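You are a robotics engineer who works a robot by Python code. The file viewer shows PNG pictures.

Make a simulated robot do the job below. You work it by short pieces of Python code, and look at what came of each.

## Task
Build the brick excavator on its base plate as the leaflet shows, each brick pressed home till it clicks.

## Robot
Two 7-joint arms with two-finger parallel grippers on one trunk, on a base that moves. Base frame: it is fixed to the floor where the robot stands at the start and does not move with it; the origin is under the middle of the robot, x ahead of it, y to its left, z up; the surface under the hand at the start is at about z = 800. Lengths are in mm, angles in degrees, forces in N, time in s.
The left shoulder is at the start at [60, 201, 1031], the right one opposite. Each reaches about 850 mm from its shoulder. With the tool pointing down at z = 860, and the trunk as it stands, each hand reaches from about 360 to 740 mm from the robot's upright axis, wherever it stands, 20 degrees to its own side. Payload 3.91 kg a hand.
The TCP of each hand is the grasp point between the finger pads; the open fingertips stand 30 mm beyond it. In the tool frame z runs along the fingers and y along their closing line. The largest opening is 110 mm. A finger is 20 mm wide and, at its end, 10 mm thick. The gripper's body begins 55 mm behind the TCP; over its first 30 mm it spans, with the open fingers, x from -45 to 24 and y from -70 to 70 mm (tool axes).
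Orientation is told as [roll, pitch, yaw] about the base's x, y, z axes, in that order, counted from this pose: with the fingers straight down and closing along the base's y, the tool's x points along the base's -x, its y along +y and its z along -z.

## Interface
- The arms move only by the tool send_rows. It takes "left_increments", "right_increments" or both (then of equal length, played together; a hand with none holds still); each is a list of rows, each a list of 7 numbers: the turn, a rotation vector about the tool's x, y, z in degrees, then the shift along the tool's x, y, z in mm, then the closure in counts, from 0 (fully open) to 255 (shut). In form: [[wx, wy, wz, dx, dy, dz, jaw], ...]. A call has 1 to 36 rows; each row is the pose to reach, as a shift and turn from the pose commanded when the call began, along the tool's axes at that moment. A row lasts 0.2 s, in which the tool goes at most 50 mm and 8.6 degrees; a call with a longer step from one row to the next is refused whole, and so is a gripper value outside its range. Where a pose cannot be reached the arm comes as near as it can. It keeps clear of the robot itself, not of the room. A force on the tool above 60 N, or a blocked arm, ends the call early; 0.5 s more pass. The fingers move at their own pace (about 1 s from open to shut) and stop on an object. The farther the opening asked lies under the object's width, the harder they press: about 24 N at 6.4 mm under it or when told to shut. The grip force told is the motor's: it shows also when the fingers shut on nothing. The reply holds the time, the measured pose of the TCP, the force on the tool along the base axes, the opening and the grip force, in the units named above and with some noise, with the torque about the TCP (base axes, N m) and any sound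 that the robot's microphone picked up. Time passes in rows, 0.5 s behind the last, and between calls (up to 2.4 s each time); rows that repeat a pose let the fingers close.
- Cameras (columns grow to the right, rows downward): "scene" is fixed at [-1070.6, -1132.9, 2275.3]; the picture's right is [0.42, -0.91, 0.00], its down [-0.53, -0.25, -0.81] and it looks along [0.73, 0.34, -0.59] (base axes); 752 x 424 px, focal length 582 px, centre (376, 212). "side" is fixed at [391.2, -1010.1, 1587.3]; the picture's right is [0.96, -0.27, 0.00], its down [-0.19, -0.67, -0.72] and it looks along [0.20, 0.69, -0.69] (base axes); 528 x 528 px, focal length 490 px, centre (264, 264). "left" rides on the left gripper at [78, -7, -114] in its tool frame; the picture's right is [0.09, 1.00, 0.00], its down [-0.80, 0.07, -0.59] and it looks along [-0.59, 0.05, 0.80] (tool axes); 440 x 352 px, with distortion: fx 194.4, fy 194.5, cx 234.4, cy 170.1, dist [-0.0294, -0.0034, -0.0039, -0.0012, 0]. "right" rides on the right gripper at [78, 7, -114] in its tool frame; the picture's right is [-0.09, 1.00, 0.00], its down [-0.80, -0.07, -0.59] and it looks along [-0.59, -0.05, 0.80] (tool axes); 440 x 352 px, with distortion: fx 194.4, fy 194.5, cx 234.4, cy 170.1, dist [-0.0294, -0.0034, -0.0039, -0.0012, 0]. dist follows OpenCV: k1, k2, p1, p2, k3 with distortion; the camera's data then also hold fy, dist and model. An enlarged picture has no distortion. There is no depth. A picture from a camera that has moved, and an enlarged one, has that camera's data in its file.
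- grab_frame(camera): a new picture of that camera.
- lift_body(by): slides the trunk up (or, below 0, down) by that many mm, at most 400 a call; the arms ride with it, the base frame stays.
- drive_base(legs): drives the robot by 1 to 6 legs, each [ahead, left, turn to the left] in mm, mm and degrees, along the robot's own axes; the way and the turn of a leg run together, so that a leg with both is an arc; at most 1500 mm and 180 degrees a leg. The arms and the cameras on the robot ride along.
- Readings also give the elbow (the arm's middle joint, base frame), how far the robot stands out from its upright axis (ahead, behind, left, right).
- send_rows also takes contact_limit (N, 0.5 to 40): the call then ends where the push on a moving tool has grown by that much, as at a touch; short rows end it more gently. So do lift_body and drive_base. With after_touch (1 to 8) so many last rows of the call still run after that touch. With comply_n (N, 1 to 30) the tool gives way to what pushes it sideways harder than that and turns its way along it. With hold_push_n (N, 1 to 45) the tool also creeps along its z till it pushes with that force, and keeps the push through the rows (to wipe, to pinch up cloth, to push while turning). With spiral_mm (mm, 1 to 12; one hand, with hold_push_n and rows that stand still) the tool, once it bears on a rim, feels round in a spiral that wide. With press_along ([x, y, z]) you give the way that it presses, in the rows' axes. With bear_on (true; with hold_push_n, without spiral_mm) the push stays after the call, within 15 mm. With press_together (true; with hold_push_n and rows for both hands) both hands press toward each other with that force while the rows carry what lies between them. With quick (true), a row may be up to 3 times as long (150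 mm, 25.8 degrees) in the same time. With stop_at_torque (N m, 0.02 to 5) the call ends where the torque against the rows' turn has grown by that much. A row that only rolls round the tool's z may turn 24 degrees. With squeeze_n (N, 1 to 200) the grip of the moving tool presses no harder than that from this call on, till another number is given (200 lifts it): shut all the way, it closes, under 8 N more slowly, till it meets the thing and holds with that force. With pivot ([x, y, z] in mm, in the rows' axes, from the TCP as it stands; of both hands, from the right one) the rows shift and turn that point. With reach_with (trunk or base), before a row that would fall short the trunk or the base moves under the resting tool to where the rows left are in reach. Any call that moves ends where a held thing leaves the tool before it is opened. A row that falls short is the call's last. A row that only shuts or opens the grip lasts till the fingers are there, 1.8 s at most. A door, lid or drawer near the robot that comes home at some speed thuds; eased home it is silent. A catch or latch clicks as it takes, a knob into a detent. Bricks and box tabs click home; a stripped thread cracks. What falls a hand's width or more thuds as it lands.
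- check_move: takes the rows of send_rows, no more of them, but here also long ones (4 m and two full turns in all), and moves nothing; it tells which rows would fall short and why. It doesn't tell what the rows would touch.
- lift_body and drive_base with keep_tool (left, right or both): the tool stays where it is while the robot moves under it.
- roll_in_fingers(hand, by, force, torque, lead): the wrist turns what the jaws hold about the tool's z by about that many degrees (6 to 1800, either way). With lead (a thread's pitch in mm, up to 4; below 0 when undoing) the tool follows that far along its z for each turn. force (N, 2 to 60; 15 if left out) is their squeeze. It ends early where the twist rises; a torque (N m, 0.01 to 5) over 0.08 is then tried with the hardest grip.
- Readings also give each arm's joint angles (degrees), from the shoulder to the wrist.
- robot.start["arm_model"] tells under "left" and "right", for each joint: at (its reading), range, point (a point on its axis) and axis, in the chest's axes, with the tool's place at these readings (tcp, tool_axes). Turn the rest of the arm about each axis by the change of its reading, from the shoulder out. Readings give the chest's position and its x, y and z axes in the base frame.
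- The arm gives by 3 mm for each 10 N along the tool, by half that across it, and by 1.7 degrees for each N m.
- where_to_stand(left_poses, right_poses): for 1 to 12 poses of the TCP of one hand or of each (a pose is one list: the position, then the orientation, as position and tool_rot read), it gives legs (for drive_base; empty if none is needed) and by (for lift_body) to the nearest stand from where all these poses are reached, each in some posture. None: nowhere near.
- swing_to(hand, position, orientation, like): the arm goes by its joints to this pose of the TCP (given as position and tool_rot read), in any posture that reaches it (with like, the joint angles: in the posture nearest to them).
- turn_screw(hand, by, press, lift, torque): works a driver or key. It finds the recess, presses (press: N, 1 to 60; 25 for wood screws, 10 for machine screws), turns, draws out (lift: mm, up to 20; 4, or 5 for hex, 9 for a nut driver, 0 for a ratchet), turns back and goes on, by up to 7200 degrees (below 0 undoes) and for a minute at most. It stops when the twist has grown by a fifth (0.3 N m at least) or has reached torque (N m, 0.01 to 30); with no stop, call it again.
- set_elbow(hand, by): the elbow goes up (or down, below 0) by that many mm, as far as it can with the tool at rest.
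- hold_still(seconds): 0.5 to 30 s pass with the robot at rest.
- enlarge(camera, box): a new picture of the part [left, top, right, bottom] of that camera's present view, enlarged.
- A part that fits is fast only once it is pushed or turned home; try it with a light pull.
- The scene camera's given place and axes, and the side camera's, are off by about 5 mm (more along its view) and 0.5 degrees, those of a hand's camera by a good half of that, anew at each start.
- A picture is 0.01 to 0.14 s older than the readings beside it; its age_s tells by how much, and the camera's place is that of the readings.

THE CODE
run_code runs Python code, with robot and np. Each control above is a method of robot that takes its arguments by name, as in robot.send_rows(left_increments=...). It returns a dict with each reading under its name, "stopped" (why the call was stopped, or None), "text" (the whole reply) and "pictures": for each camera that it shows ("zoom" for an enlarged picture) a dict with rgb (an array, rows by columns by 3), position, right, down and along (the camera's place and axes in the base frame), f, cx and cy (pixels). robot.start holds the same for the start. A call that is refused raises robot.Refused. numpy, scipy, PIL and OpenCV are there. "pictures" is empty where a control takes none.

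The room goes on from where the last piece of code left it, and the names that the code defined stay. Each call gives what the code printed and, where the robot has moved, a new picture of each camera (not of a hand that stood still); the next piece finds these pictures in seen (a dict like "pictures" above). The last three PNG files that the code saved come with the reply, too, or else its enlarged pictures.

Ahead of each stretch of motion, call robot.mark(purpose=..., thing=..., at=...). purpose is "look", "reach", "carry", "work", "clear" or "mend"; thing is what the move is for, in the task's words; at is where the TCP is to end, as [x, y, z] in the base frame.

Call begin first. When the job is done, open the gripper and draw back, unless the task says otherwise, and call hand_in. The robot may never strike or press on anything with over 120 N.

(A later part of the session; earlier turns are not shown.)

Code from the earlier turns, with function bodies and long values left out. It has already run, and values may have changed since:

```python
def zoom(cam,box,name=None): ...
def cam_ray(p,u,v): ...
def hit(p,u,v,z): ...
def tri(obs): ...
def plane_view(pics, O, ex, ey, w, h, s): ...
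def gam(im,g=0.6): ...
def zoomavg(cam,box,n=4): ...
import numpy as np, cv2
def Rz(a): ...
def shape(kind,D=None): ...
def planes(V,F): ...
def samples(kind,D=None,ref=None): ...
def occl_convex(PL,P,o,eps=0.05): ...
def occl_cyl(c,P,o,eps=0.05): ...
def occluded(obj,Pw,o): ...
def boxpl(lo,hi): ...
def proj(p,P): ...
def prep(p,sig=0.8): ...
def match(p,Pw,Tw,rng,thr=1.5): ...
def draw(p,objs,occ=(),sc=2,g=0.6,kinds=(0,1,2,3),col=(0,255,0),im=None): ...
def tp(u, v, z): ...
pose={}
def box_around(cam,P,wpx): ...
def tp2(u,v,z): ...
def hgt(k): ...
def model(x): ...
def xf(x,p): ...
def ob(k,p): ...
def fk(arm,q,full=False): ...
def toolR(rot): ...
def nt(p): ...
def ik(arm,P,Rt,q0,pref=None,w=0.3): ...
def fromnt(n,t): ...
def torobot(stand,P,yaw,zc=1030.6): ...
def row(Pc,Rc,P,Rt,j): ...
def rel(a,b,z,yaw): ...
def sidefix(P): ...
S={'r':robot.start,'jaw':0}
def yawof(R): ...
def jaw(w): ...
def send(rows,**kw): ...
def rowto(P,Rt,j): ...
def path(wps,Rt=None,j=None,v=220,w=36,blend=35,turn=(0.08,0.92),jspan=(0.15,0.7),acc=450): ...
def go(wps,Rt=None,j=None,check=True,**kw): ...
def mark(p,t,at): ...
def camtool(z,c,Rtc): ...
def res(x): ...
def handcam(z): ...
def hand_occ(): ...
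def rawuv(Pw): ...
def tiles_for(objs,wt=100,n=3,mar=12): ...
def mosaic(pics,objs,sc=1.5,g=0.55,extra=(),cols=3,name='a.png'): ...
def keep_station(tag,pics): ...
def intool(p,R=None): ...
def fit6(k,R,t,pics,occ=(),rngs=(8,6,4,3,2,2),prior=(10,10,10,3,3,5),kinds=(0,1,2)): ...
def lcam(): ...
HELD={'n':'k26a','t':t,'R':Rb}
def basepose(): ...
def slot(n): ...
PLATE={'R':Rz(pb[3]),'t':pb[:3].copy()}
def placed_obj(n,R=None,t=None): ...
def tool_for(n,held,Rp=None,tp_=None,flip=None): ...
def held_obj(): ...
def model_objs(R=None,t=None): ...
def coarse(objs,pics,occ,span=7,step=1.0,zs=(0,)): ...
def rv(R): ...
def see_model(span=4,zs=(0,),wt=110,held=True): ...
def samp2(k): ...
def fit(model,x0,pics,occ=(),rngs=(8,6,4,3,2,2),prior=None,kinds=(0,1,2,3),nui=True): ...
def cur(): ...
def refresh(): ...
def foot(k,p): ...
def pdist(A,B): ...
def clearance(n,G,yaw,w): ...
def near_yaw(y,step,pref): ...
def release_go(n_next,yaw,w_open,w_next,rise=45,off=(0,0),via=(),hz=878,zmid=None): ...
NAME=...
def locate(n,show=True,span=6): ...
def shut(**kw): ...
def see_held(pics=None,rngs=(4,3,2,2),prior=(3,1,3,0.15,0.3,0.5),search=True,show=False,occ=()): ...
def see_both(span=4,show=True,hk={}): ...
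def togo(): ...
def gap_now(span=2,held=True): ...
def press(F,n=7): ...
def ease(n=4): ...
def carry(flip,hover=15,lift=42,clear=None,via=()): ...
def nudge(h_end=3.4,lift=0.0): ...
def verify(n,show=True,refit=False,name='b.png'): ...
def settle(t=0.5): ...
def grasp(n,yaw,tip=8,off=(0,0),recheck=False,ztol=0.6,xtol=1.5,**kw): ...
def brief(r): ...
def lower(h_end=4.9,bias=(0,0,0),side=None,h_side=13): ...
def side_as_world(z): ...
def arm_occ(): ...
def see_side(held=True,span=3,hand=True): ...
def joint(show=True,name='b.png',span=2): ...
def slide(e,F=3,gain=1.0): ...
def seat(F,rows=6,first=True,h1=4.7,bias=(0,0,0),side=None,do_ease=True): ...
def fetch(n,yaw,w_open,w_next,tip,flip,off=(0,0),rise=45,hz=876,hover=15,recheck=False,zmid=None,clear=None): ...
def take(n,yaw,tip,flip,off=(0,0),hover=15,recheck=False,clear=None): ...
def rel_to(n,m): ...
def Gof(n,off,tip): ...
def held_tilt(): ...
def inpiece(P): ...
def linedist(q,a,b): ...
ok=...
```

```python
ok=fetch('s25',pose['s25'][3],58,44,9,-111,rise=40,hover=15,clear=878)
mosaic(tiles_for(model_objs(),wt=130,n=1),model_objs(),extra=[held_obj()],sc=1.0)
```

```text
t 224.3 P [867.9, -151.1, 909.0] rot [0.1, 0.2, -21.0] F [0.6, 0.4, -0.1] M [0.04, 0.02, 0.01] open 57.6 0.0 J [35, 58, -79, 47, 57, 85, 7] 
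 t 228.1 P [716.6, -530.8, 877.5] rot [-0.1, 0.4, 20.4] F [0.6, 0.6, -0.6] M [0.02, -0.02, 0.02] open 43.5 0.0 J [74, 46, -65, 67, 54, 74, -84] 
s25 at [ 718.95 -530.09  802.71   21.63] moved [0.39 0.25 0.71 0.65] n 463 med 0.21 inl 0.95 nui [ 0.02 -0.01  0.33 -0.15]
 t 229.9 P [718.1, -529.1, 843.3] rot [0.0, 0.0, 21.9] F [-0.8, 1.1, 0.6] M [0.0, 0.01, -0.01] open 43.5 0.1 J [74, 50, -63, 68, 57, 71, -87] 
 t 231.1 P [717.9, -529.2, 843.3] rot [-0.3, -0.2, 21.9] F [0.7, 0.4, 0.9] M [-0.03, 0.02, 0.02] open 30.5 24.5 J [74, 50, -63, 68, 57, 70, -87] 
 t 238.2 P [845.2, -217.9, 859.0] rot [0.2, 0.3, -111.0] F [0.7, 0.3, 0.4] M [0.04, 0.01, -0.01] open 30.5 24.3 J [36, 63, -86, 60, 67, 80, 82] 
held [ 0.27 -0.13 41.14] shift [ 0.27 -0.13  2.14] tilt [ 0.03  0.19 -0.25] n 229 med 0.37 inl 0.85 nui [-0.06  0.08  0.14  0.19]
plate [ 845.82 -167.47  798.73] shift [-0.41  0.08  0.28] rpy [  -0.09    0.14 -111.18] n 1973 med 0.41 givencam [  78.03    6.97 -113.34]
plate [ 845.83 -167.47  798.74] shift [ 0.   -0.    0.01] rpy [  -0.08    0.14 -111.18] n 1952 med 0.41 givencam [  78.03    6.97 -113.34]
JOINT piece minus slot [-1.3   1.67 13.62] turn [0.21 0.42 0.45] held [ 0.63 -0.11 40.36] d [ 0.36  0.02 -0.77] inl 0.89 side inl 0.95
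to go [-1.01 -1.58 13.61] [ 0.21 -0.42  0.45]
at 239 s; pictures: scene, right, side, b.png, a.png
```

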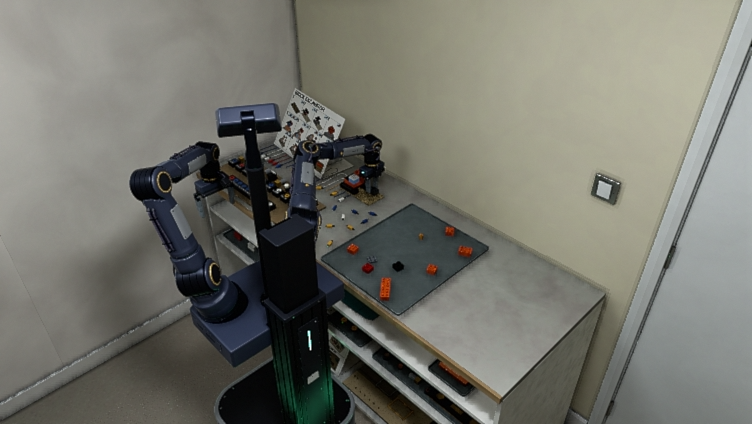

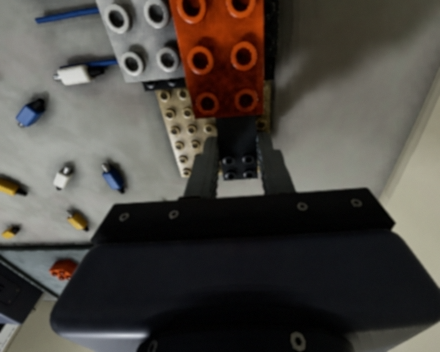

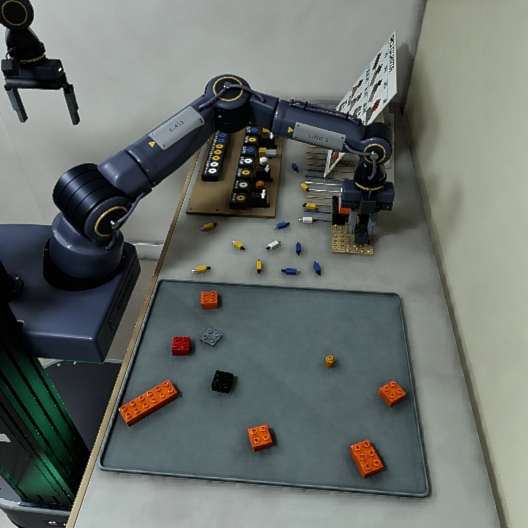

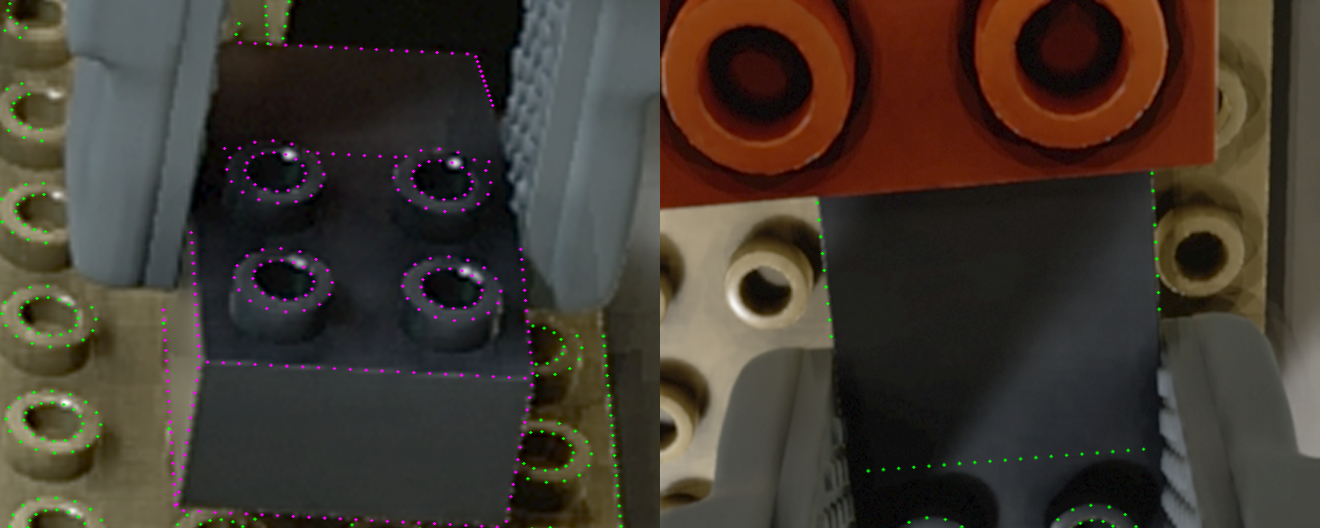

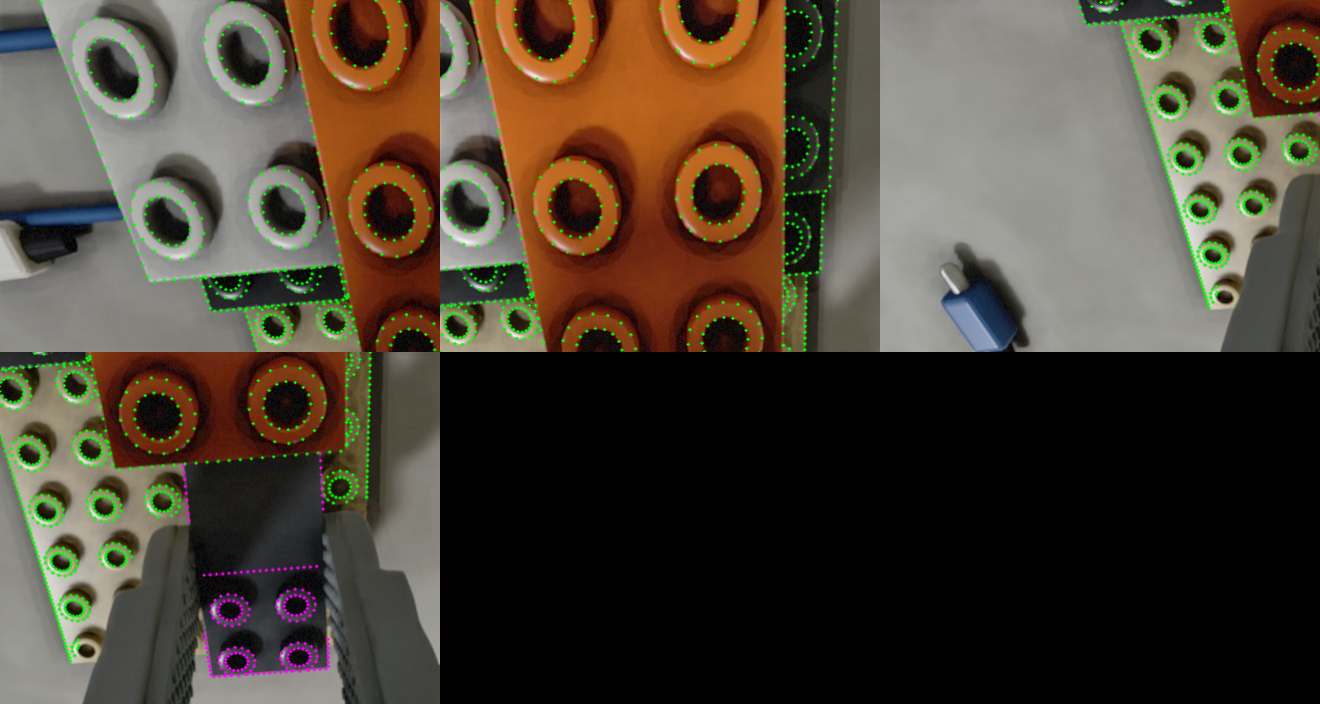

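```python
ok=seat(31,7);print(ok,S['r']['right_elbow'])
```

```text
t 240.0 P [843.2, -220.0, 849.7] rot [-0.3, -0.2, -111.5] F [-1.0, -0.1, -0.1] M [0.02, 0.0, -0.03] open 30.5 24.2 J [37, 64, -87, 60, 69, 80, 82] 
plate [ 846.19 -168.24  798.62] shift [ 0.37 -0.77 -0.12] rpy [  -0.16    0.08 -111.22] n 2202 med 0.39 givencam [  78.78    6.81 -112.67]
JOINT piece minus slot [-0.18  0.01  3.89] turn [-0.22  0.15  0.01] held [ 0.73 -0.1  40.36] d [ 0.09  0.01 -0.01] inl 0.88 side inl 0.96
 t 242.0 P [844.0, -219.8, 844.0] rot [0.0, -0.2, -111.4] F [-2.1, 1.0, 28.8] M [0.01, 0.09, 0.04] open 30.9 24.1 J [37, 65, -86, 59, 69, 80, 82] 
   > heard: click
 t 243.0 P [844.2, -220.0, 843.9] rot [-0.1, -0.2, -111.4] F [0.5, 0.5, 0.8] M [0.02, -0.13, 0.02] open 30.5 24.3 J [37, 64, -86, 60, 68, 80, 82] 
plate [ 846.46 -168.31  798.48] shift [ 0.26 -0.07 -0.14] rpy [  -0.15    0.05 -111.24] n 1905 med 0.39 givencam [  78.48    6.52 -113.74]
JOINT piece minus slot [-0.13  0.04  0.3 ] turn [ 0.1   0.36 -0.04] held [ 0.71 -0.07 39.27] d [-0.02  0.03 -1.09] inl 0.88 side inl 0.97
CLICKS 1
True [576.2, -66.8, 1107.9]
at 243 s; pictures: scene, right, side, b.png, c.png
```

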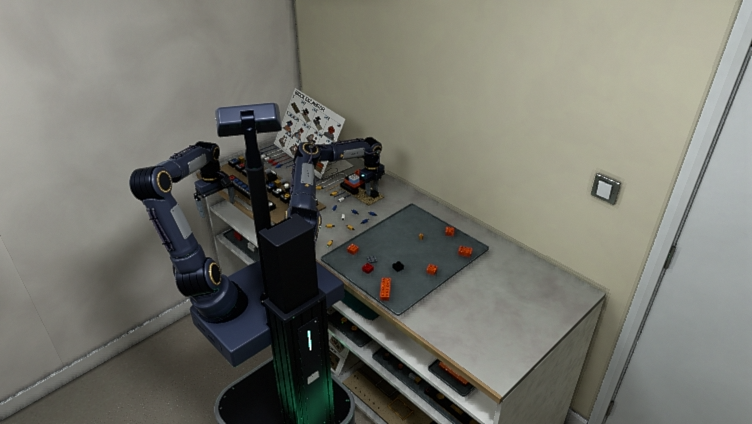

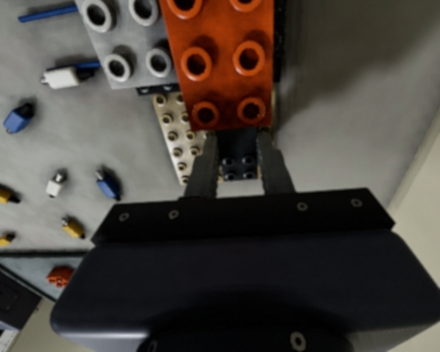

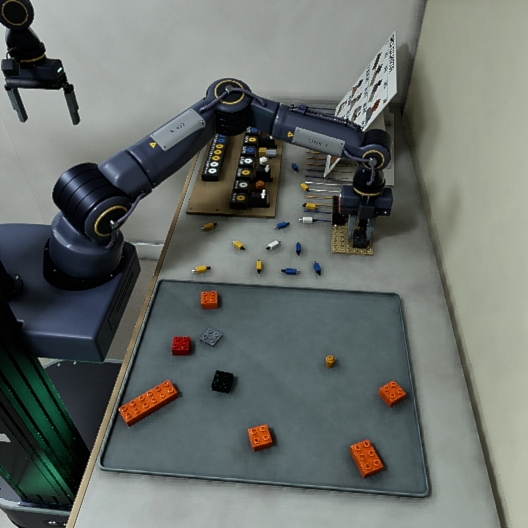

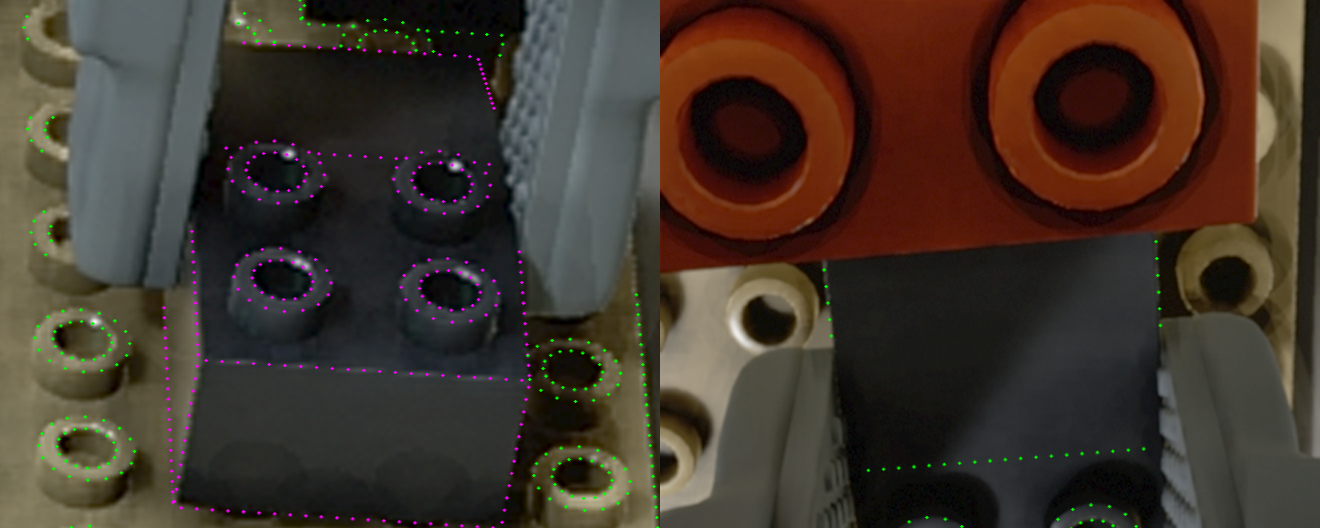

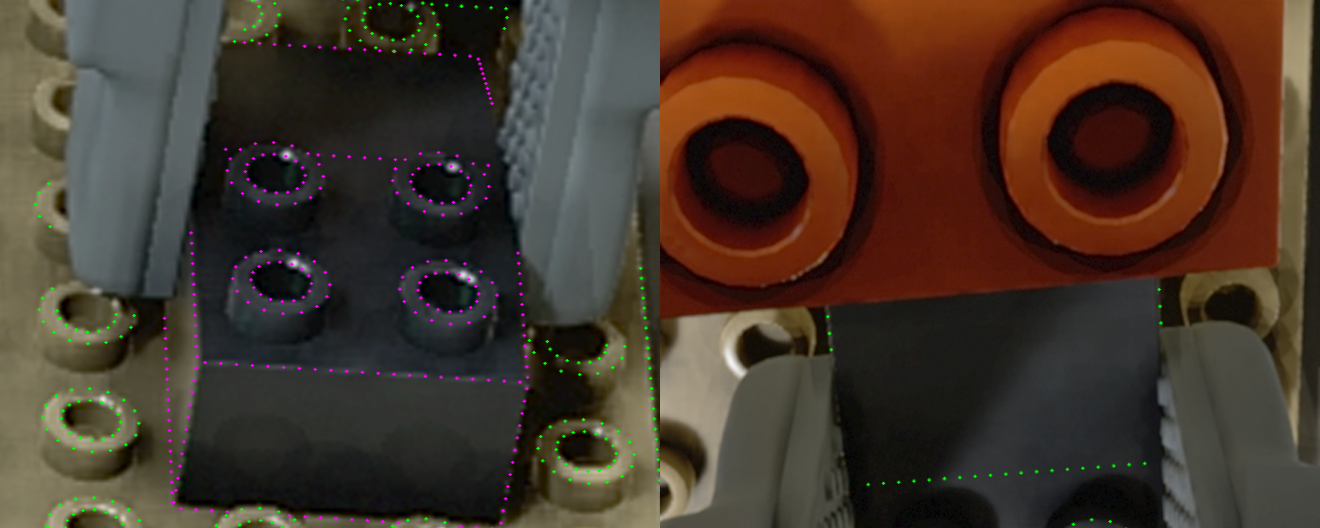

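```python
if fetch('o22c',pose['o22c'][3],42,41,9,-21,off=(-1.5,0),rise=45,hover=15,clear=895):
    ok=seat(20);print(ok,S['r']['right_elbow'])
```

```text
t 244.0 P [844.2, -220.0, 843.9] rot [-0.2, -0.3, -111.5] F [0.3, 0.9, 0.2] M [-0.03, -0.03, 0.0] open 41.9 0.1 J [37, 64, -86, 60, 68, 80, 82] 
 t 247.0 P [726.7, -622.8, 876.1] rot [-0.4, 0.1, -75.1] F [-0.4, 0.6, -0.7] M [-0.01, 0.0, 0.0] open 41.9 0.0 J [92, 58, -71, 41, 68, 87, 13] 
o22c at [ 729.09 -623.83  802.76  -74.68] moved [-0.01 -0.95  0.76  0.17] n 231 med 0.25 inl 0.92 nui [ 0.04 -0.03 -0.09  0.04]
 t 248.8 P [727.2, -619.9, 842.2] rot [0.1, 0.1, -74.6] F [0.4, -0.5, -0.5] M [0.01, 0.0, -0.01] open 41.9 0.0 J [92, 61, -71, 43, 71, 84, 11] 
 t 249.8 P [728.0, -621.0, 842.0] rot [0.0, -0.1, -74.6] F [0.1, 0.4, 0.2] M [0.01, 0.01, -0.03] open 30.5 23.4 J [91, 61, -71, 43, 71, 84, 11] 
 t 253.7 P [837.4, -235.2, 878.4] rot [0.0, 0.0, -21.4] F [0.0, -1.0, 0.1] M [-0.03, -0.01, -0.01] open 30.5 23.9 J [37, 55, -78, 62, 56, 77, -7] 
held [-2.77 -0.1  39.83] shift [-1.27 -0.1   0.83] tilt [0.01 0.18 0.11] n 197 med 0.28 inl 0.93 nui [ 0.01 -0.01  0.04  0.28]
plate [ 845.99 -168.36  798.66] shift [-0.47 -0.05  0.18] rpy [  -0.14   -0.12 -111.25] n 3478 med 0.37 givencam [  78.62    7.02 -113.  ]
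plate [ 845.99 -168.36  798.65] shift [-0.  0. -0.] rpy [  -0.14   -0.12 -111.24] n 3486 med 0.37 givencam [  78.62    7.02 -113.  ]
JOINT piece minus slot [ 1.36  2.3  13.77] turn [-0.    0.14 -0.25] held [-2.9  -0.12 39.98] d [-0.13 -0.01  0.14] inl 0.93 side inl 0.9
to go [ 2.34  1.39 13.77] [ 0.13 -0.   -0.25]
 t 255.3 P [833.8, -233.3, 868.6] rot [0.0, 0.0, -21.0] F [-0.3, 0.3, -0.1] M [0.01, 0.0, -0.03] open 30.5 23.7 J [37, 56, -77, 63, 56, 76, -8] 
plate [ 846.1  -168.65  798.14] shift [ 0.12 -0.29 -0.52] rpy [  -0.08   -0.14 -111.32] n 5094 med 0.36 givencam [  77.86    6.93 -113.85]
JOINT piece minus slot [ 0.52 -1.04  5.23] turn [-0.03  0.08  0.26] held [-3.02 -0.14 40.15] d [-0.12 -0.02  0.17] inl 0.92 side inl 0.92
 t 256.8 P [834.4, -232.9, 866.3] rot [0.0, 0.0, -21.2] F [-1.5, 0.8, 4.8] M [-0.01, 0.01, -0.02] open 30.5 24.4 J [37, 56, -77, 62, 56, 76, -8] 
plate [ 846.25 -167.96  798.19] shift [0.15 0.69 0.05] rpy [  -0.09   -0.14 -111.47] n 4881 med 0.36 givencam [  77.29    7.77 -113.7 ]
JOINT piece minus slot [-0.07  0.3   2.69] turn [0.01 0.04 0.27] held [-3.   -0.15 40.09] d [ 0.02 -0.01 -0.06] inl 0.91 side inl 0.96
 t 258.2 P [835.5, -233.1, 863.0] rot [0.0, -0.1, -21.2] F [-2.8, 1.2, 19.8] M [0.01, 0.16, -0.02] open 30.5 24.1 J [38, 56, -76, 62, 57, 75, -8] 
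   > heard: click
 t 259.2 P [836.2, -232.8, 863.2] rot [0.0, 0.0, -21.0] F [-0.2, -1.0, -0.8] M [0.04, -0.06, 0.01] open 30.5 24.3 J [37, 56, -76, 62, 56, 75, -8] 
plate [ 846.59 -167.99  798.91] shift [ 0.34 -0.03  0.72] rpy [  -0.16   -0.17 -111.24] n 4772 med 0.34 givencam [  78.33    7.18 -114.1 ]
JOINT piece minus slot [-0.03  0.29 -0.74] turn [-0.02  0.09  0.25] held [-2.97 -0.16 40.09] d [ 0.03 -0.01  0.  ] inl 0.93 side inl 0.92
CLICKS 1
True [571.4, -88.1, 1150.5]
at 259 s; pictures: scene, right, side, b.png, c.png
```

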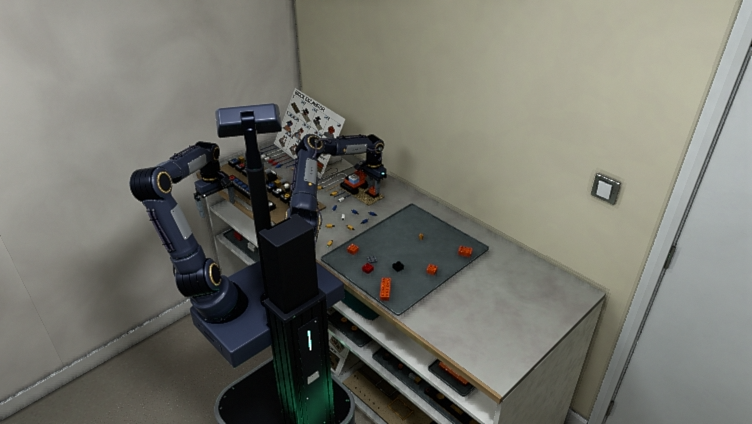

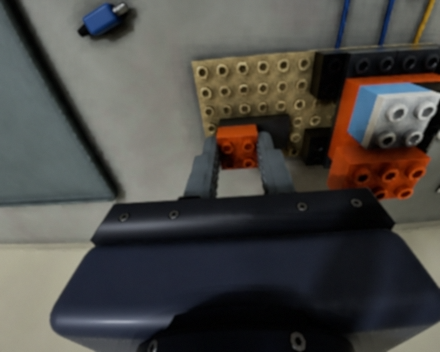

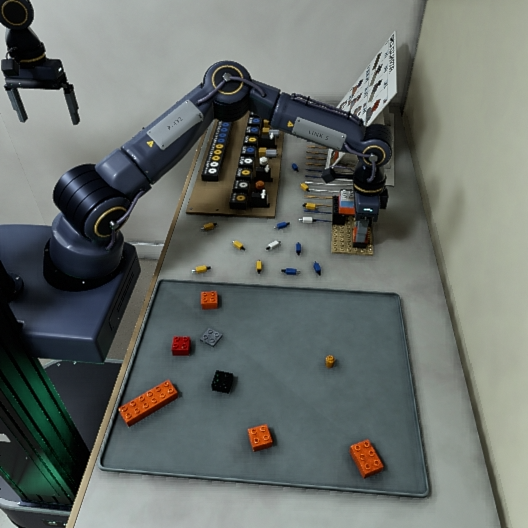

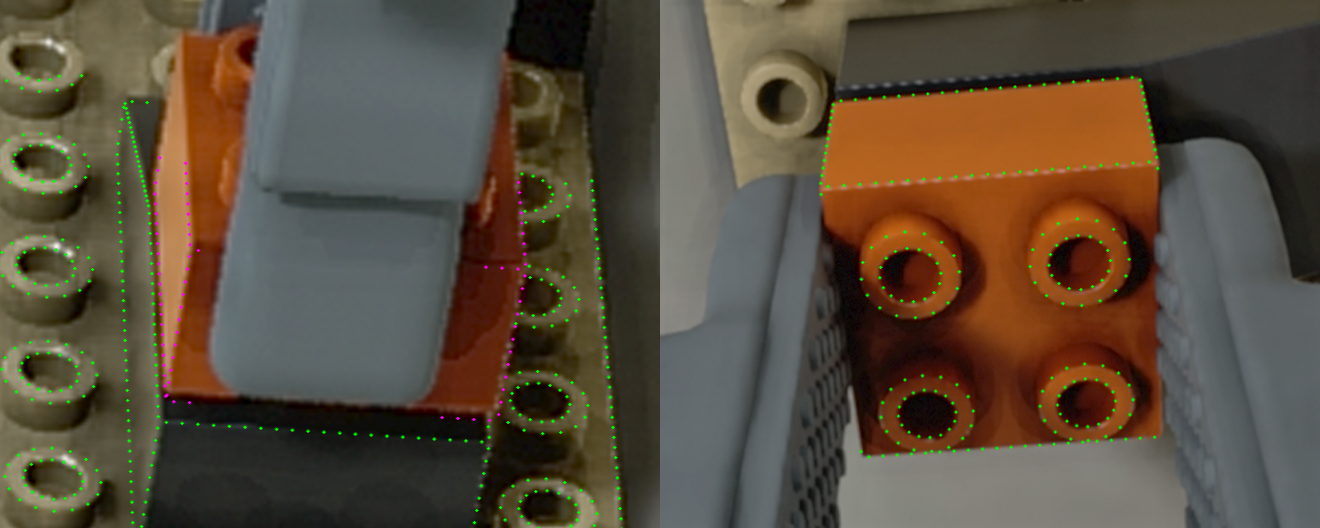

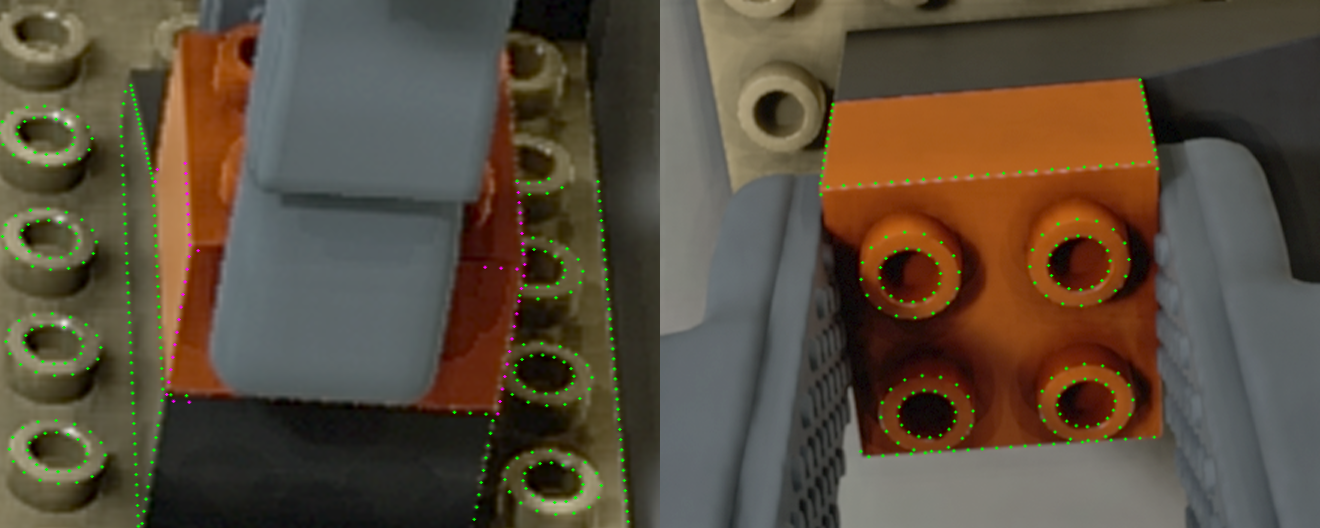

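```python
if fetch('k22',pose['k22'][3]+90,42,43,8.5,-21,rise=40,hover=15,clear=912):
    ok=seat(20);print(ok,S['r']['right_elbow'])
```

```text
t 260.0 P [834.6, -233.3, 863.4] rot [-0.1, 0.1, -21.0] F [-0.6, 0.3, -0.6] M [-0.03, -0.03, -0.01] open 41.8 0.1 J [37, 56, -76, 62, 56, 75, -8] 
 t 264.2 P [446.5, -516.1, 875.3] rot [0.1, -0.1, -28.5] F [0.5, 0.0, 0.4] M [0.0, 0.02, 0.03] open 42.6 0.1 J [77, 29, -72, 116, 56, 56, -80] 
k22 at [ 448.68 -517.07  802.68 -118.5 ] moved [1.97 0.86 0.68 0.09] n 234 med 0.41 inl 0.88 nui [0.03 0.11 0.31 0.26]
 t 266.1 P [447.2, -517.5, 841.2] rot [-0.3, 0.2, -28.6] F [0.0, -0.7, -0.6] M [-0.01, 0.02, 0.0] open 42.6 0.1 J [80, 34, -67, 115, 62, 54, -84] 
 t 267.1 P [447.0, -517.9, 841.7] rot [0.0, 0.2, -28.7] F [-0.3, 0.7, 2.3] M [0.02, 0.08, -0.03] open 30.5 23.8 J [81, 34, -67, 115, 62, 54, -84] 
 t 271.2 P [838.8, -234.0, 894.7] rot [-0.5, -0.1, -21.2] F [-0.1, -1.1, 0.6] M [0.01, -0.05, -0.01] open 30.5 24.0 J [37, 53, -77, 60, 53, 78, -6] 
held [ 0.03 -0.14 38.56] shift [ 0.03 -0.14  0.06] tilt [-0.    0.03 -0.04] n 194 med 0.49 inl 0.78 nui [ 0.07 -0.    0.5  -0.09]
plate [ 846.42 -168.34  798.23] shift [-0.16 -0.36 -0.67] rpy [  -0.17   -0.17 -111.33] n 4516 med 0.35 givencam [  78.61    7.48 -113.76]
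plate [ 846.44 -168.35  798.22] shift [ 0.01 -0.01 -0.01] rpy [  -0.16   -0.16 -111.33] n 4504 med 0.34 givencam [  78.61    7.48 -113.76]
JOINT piece minus slot [-0.34 -0.17 13.5 ] turn [ 0.13 -0.22  0.23] held [ 0.11 -0.12 38.48] d [ 0.08  0.02 -0.08] inl 0.88 side inl 0.95
to go [-0.2  -0.44 13.5 ] [-0.22  0.13  0.23]
 t 272.8 P [838.2, -233.8, 886.8] rot [-0.5, -0.1, -21.2] F [0.4, -0.1, 0.8] M [-0.02, 0.0, -0.02] open 30.5 24.1 J [37, 54, -76, 61, 54, 77, -6] 
plate [ 846.09 -167.17  798.34] shift [-0.35  1.18  0.12] rpy [  -0.17   -0.15 -111.22] n 4018 med 0.36 givencam [  77.81    7.86 -112.81]
JOINT piece minus slot [0.28 0.77 4.68] turn [ 0.1  -0.21  0.23] held [ 0.08 -0.11 38.54] d [-0.03  0.01  0.06] inl 0.89 side inl 0.96
 t 274.3 P [838.8, -234.1, 885.3] rot [-0.2, -0.2, -21.5] F [0.3, 0.3, 4.7] M [0.01, -0.01, 0.05] open 30.5 24.6 J [37, 54, -76, 61, 54, 76, -6] 
plate [ 847.14 -167.65  798.87] shift [ 1.05 -0.48  0.53] rpy [  -0.12   -0.01 -111.53] n 3902 med 0.35 givencam [  78.57    7.93 -113.3 ]
JOINT piece minus slot [-0.    0.04  3.16] turn [ 0.18 -0.12  0.16] held [ 0.08 -0.11 38.56] d [-0.   -0.    0.01] inl 0.88 side inl 0.92
 t 275.7 P [837.9, -234.3, 882.1] rot [-0.3, -0.1, -21.5] F [-1.4, 0.7, 19.7] M [0.08, 0.2, 0.07] open 30.5 24.2 J [38, 54, -76, 60, 54, 76, -6] 
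   > heard: click
 t 276.9 P [837.4, -234.3, 882.1] rot [-0.4, 0.0, -21.5] F [-1.7, -0.2, 0.2] M [0.11, 0.0, 0.02] open 30.5 24.4 J [37, 54, -76, 61, 54, 76, -6] 
plate [ 845.41 -168.32  799.02] shift [-1.73 -0.67  0.14] rpy [  -0.17   -0.19 -111.29] n 3749 med 0.36 givencam [  78.09    7.78 -113.53]
JOINT piece minus slot [ 0.01  0.09 -0.14] turn [-0.1  -0.11 -0.1 ] held [ 0.1  -0.12 38.49] d [ 0.02 -0.01 -0.07] inl 0.86 side inl 0.93
CLICKS 1
True [567.7, -94.8, 1160.9]
at 277 s; pictures: scene, right, side, b.png, c.png
```

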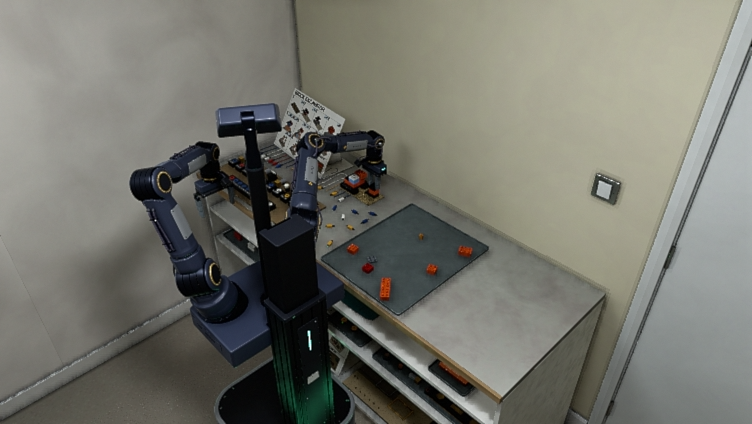

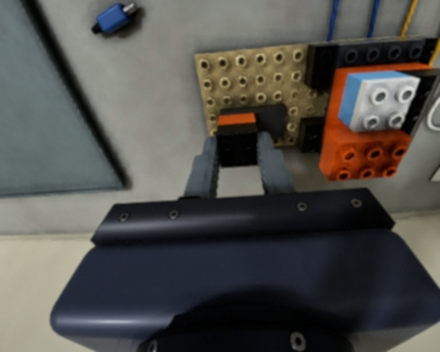

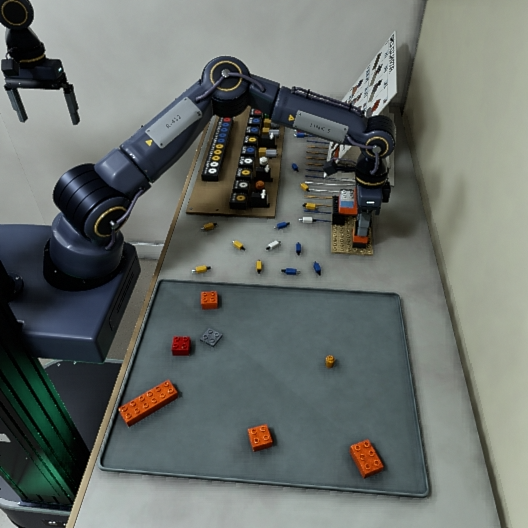

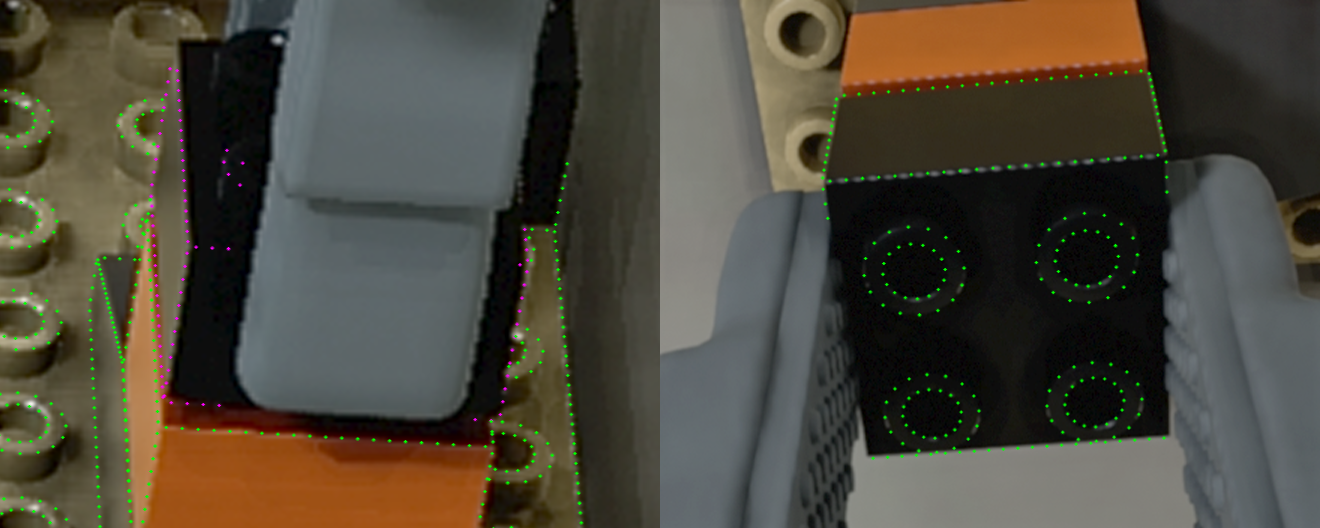

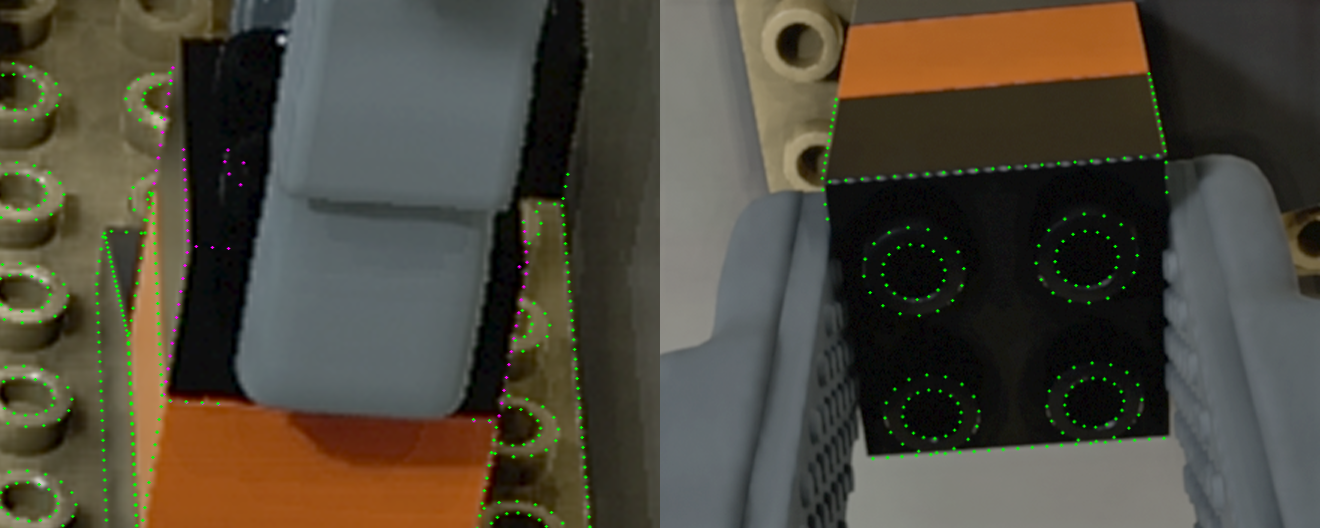

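```python
ok=fetch('grey',pose['grey'][3],42,42,3.0,-21,rise=40,hz=870,hover=15,clear=920,recheck=True)
if ok and 30<S['r']['right_opening']<32 and HELD['t'][2]<34.5:
    ok=seat(20);print(ok,S['r']['right_elbow'])
```

```text
t 277.7 P [837.8, -234.2, 882.0] rot [-0.4, 0.1, -21.5] F [0.5, 0.2, 0.8] M [0.0, -0.01, -0.02] open 41.6 0.1 J [37, 54, -76, 61, 54, 76, -6] 
 t 281.3 P [448.7, -411.1, 868.7] rot [0.3, 0.0, -46.5] F [-0.3, 0.1, 0.8] M [-0.01, 0.05, -0.02] open 41.6 0.0 J [44, 18, -88, 132, 51, 42, -51] 
grey at [ 447.86 -408.7   803.32  -46.54] moved [0.5  1.03 1.32 0.06] n 220 med 0.16 inl 0.98 nui [ 0.02 -0.03 -0.11  0.06]
 t 283.1 P [446.9, -408.8, 834.1] rot [0.2, 0.0, -46.5] F [0.5, -0.8, 0.3] M [0.01, 0.0, 0.0] open 41.6 0.0 J [58, 22, -72, 134, 62, 38, -60] 
grey at [ 447.89 -409.21  801.48  -46.47] moved [ 0.04 -0.5  -1.84  0.07] n 217 med 0.25 inl 0.94 nui [ 0.03 -0.03 -0.13  0.08]
left to go [-1.73 -0.4  -0.15]
 t 284.6 P [447.4, -409.9, 834.3] rot [0.1, 0.3, -47.1] F [-0.3, -0.3, 1.3] M [-0.01, 0.02, -0.01] open 30.8 24.0 J [58, 23, -72, 133, 61, 38, -59] 
 t 288.7 P [837.4, -231.5, 910.8] rot [-0.1, 0.0, -21.0] F [-0.2, -0.1, 0.5] M [0.01, 0.03, 0.03] open 30.8 24.1 J [36, 50, -74, 60, 50, 78, -5] 
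held [-0.6  -0.17 31.93] shift [-0.58 -0.17 -1.07] tilt [-0.02 -0.05  0.43] n 172 med 0.3 inl 0.91 nui [ 0.01  0.    0.48 -0.11]
plate [ 846.11 -167.58  798.86] shift [ 0.7   0.74 -0.16] rpy [  -0.22   -0.06 -111.36] n 5471 med 0.34 givencam [  78.15    7.31 -113.06]
plate [ 846.1  -167.61  798.89] shift [-0.01 -0.02  0.03] rpy [  -0.21   -0.05 -111.36] n 5476 med 0.33 givencam [  78.15    7.31 -113.06]
JOINT piece minus slot [-1.55 -0.49 15.7 ] turn [0.39 0.04 0.04] held [-0.6  -0.14 32.11] d [0.01 0.03 0.18] inl 0.87 side inl 0.95
to go [-0.6  -1.53 15.7 ] [0.03 0.39 0.04]
 t 290.3 P [838.8, -232.8, 900.1] rot [-0.6, 0.3, -20.7] F [-0.4, 0.6, 0.3] M [-0.03, -0.01, -0.02] open 30.8 24.2 J [37, 51, -74, 60, 50, 77, -5] 
plate [ 846.58 -167.88  798.9 ] shift [ 0.48 -0.27  0.01] rpy [  -0.2    -0.06 -111.28] n 4864 med 0.35 givencam [  78.67    6.87 -113.28]
JOINT piece minus slot [-0.07 -0.45  5.18] turn [-0.01 -0.39  0.06] held [-0.55 -0.13 32.  ] d [ 0.05  0.01 -0.11] inl 0.85 side inl 0.94
 t 292.2 P [835.6, -233.8, 897.7] rot [-0.4, 0.1, -20.9] F [-2.4, 1.2, 18.8] M [0.15, 0.05, -0.04] open 30.8 23.7 J [37, 51, -73, 60, 50, 77, -5] 
plate [ 845.44 -167.91  798.52] shift [-1.14 -0.03 -0.38] rpy [  -0.24   -0.16 -111.37] n 4818 med 0.36 givencam [  77.67    7.67 -113.96]
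JOINT piece minus slot [ 0.68 -0.7   3.83] turn [ 0.22 -0.06  0.08] held [-0.52 -0.15 31.92] d [ 0.03 -0.02 -0.07] inl 0.87 side inl 0.95
CLICKS 0
False [564.9, -101.8, 1173.8]
at 292 s; pictures: scene, right, side, b.png, c.png
```

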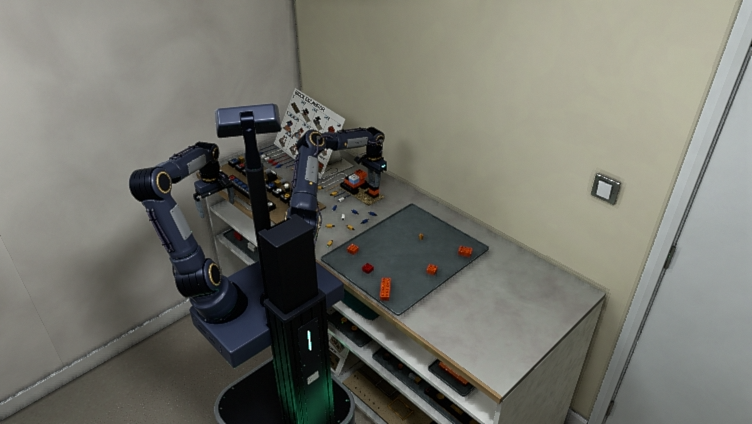

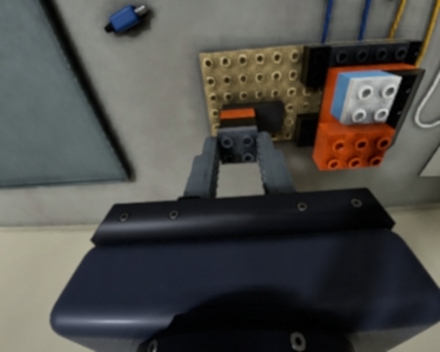

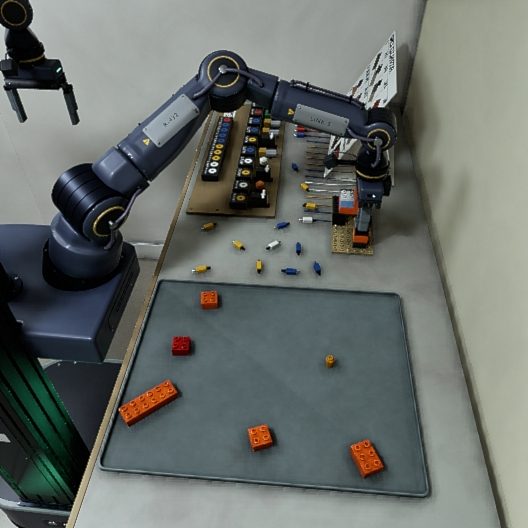

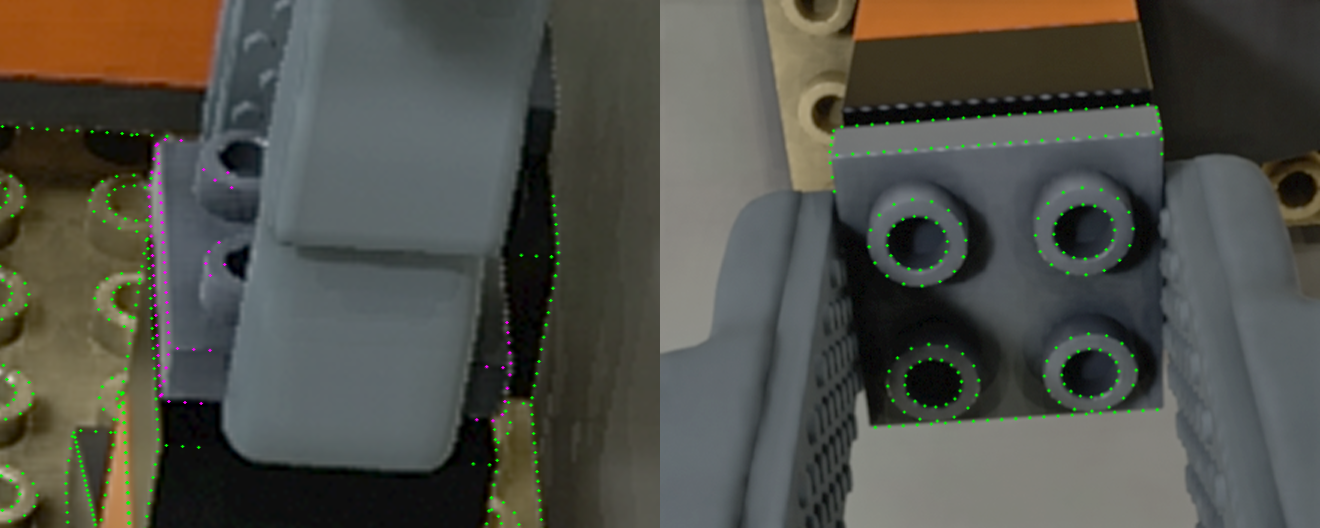

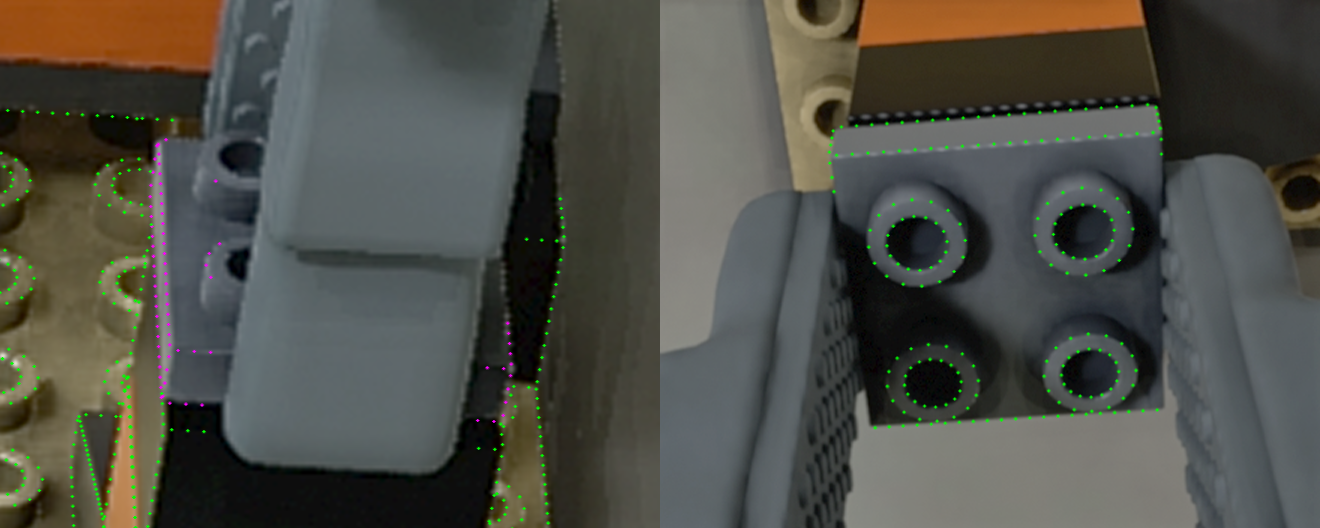

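```python
def seat(F,rows=6,first=True,h1=4.5,bias=(0,0,0),side=None,do_ease=True,e=None):
    if first: lower(h1,bias=bias,side=side);settle()
    if e is None: e=joint()
    for k in range(4):
        if (np.hypot(*e[:2])<0.45 and e[2]<3.9) or e[2]<2.9: break
        if e[2]>7: print('TOO HIGH');return False
        slide(e);e=joint()
    else: print('NOT ALIGNED');return False
    c=press(F,rows)
    if c and do_ease: ease(4)
    e=joint(name='c.png');print('CLICKS',c);return bool(c) and e[2]<0.8
e=np.array([0.68,-0.7,3.83]);P,Rc=cur();lat=Rc.T@PLATE['R']@np.array([-e[0],-e[1],0]);mark('mend',NAME['grey'],P+Rc@lat-[0,0,3.8])
send([np.r_[0,0,0,lat*f,255] for f in (0,0.5,1,1)],hold_push_n=3)
mark('work',NAME['grey'],P+Rc@lat-[0,0,3.8])
ok=seat(20,first=False);print(ok)
```

```text
t 293.2 P [837.7, -232.7, 896.8] rot [-0.7, 0.3, -20.8] F [0.6, -1.0, 0.2] M [0.0, 0.0, 0.01] open 30.8 23.6 J [37, 51, -73, 60, 50, 77, -5] 
plate [ 846.16 -167.75  798.95] shift [0.72 0.16 0.43] rpy [  -0.18   -0.14 -111.15] n 4706 med 0.35 givencam [  77.55    7.18 -114.3 ]
JOINT piece minus slot [-0.05  0.07  2.84] turn [-0.04 -0.28 -0.04] held [-0.51 -0.14 31.91] d [ 0.01  0.01 -0.01] inl 0.84 side inl 0.93
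 t 294.6 P [836.6, -232.4, 894.3] rot [-0.6, 0.2, -20.8] F [-1.7, 1.0, 21.8] M [0.03, 0.14, -0.03] open 30.8 23.8 J [38, 52, -73, 60, 50, 77, -4] 
   > heard: click
 t 295.6 P [837.0, -232.4, 894.4] rot [-0.6, 0.2, -20.8] F [-0.6, -0.5, -0.3] M [0.0, -0.02, 0.05] open 30.8 24.0 J [38, 51, -73, 60, 49, 76, -5] 
plate [ 846.27 -167.06  798.3 ] shift [ 0.11  0.69 -0.65] rpy [  -0.16   -0.05 -111.13] n 4514 med 0.35 givencam [  76.88    7.62 -112.86]
JOINT piece minus slot [-0.05  0.15 -0.14] turn [ 0.02 -0.2   0.01] held [-0.53 -0.14 31.76] d [-0.03  0.   -0.15] inl 0.93 side inl 0.93
CLICKS 1
True
at 296 s; pictures: scene, right, side, b.png, c.png
```

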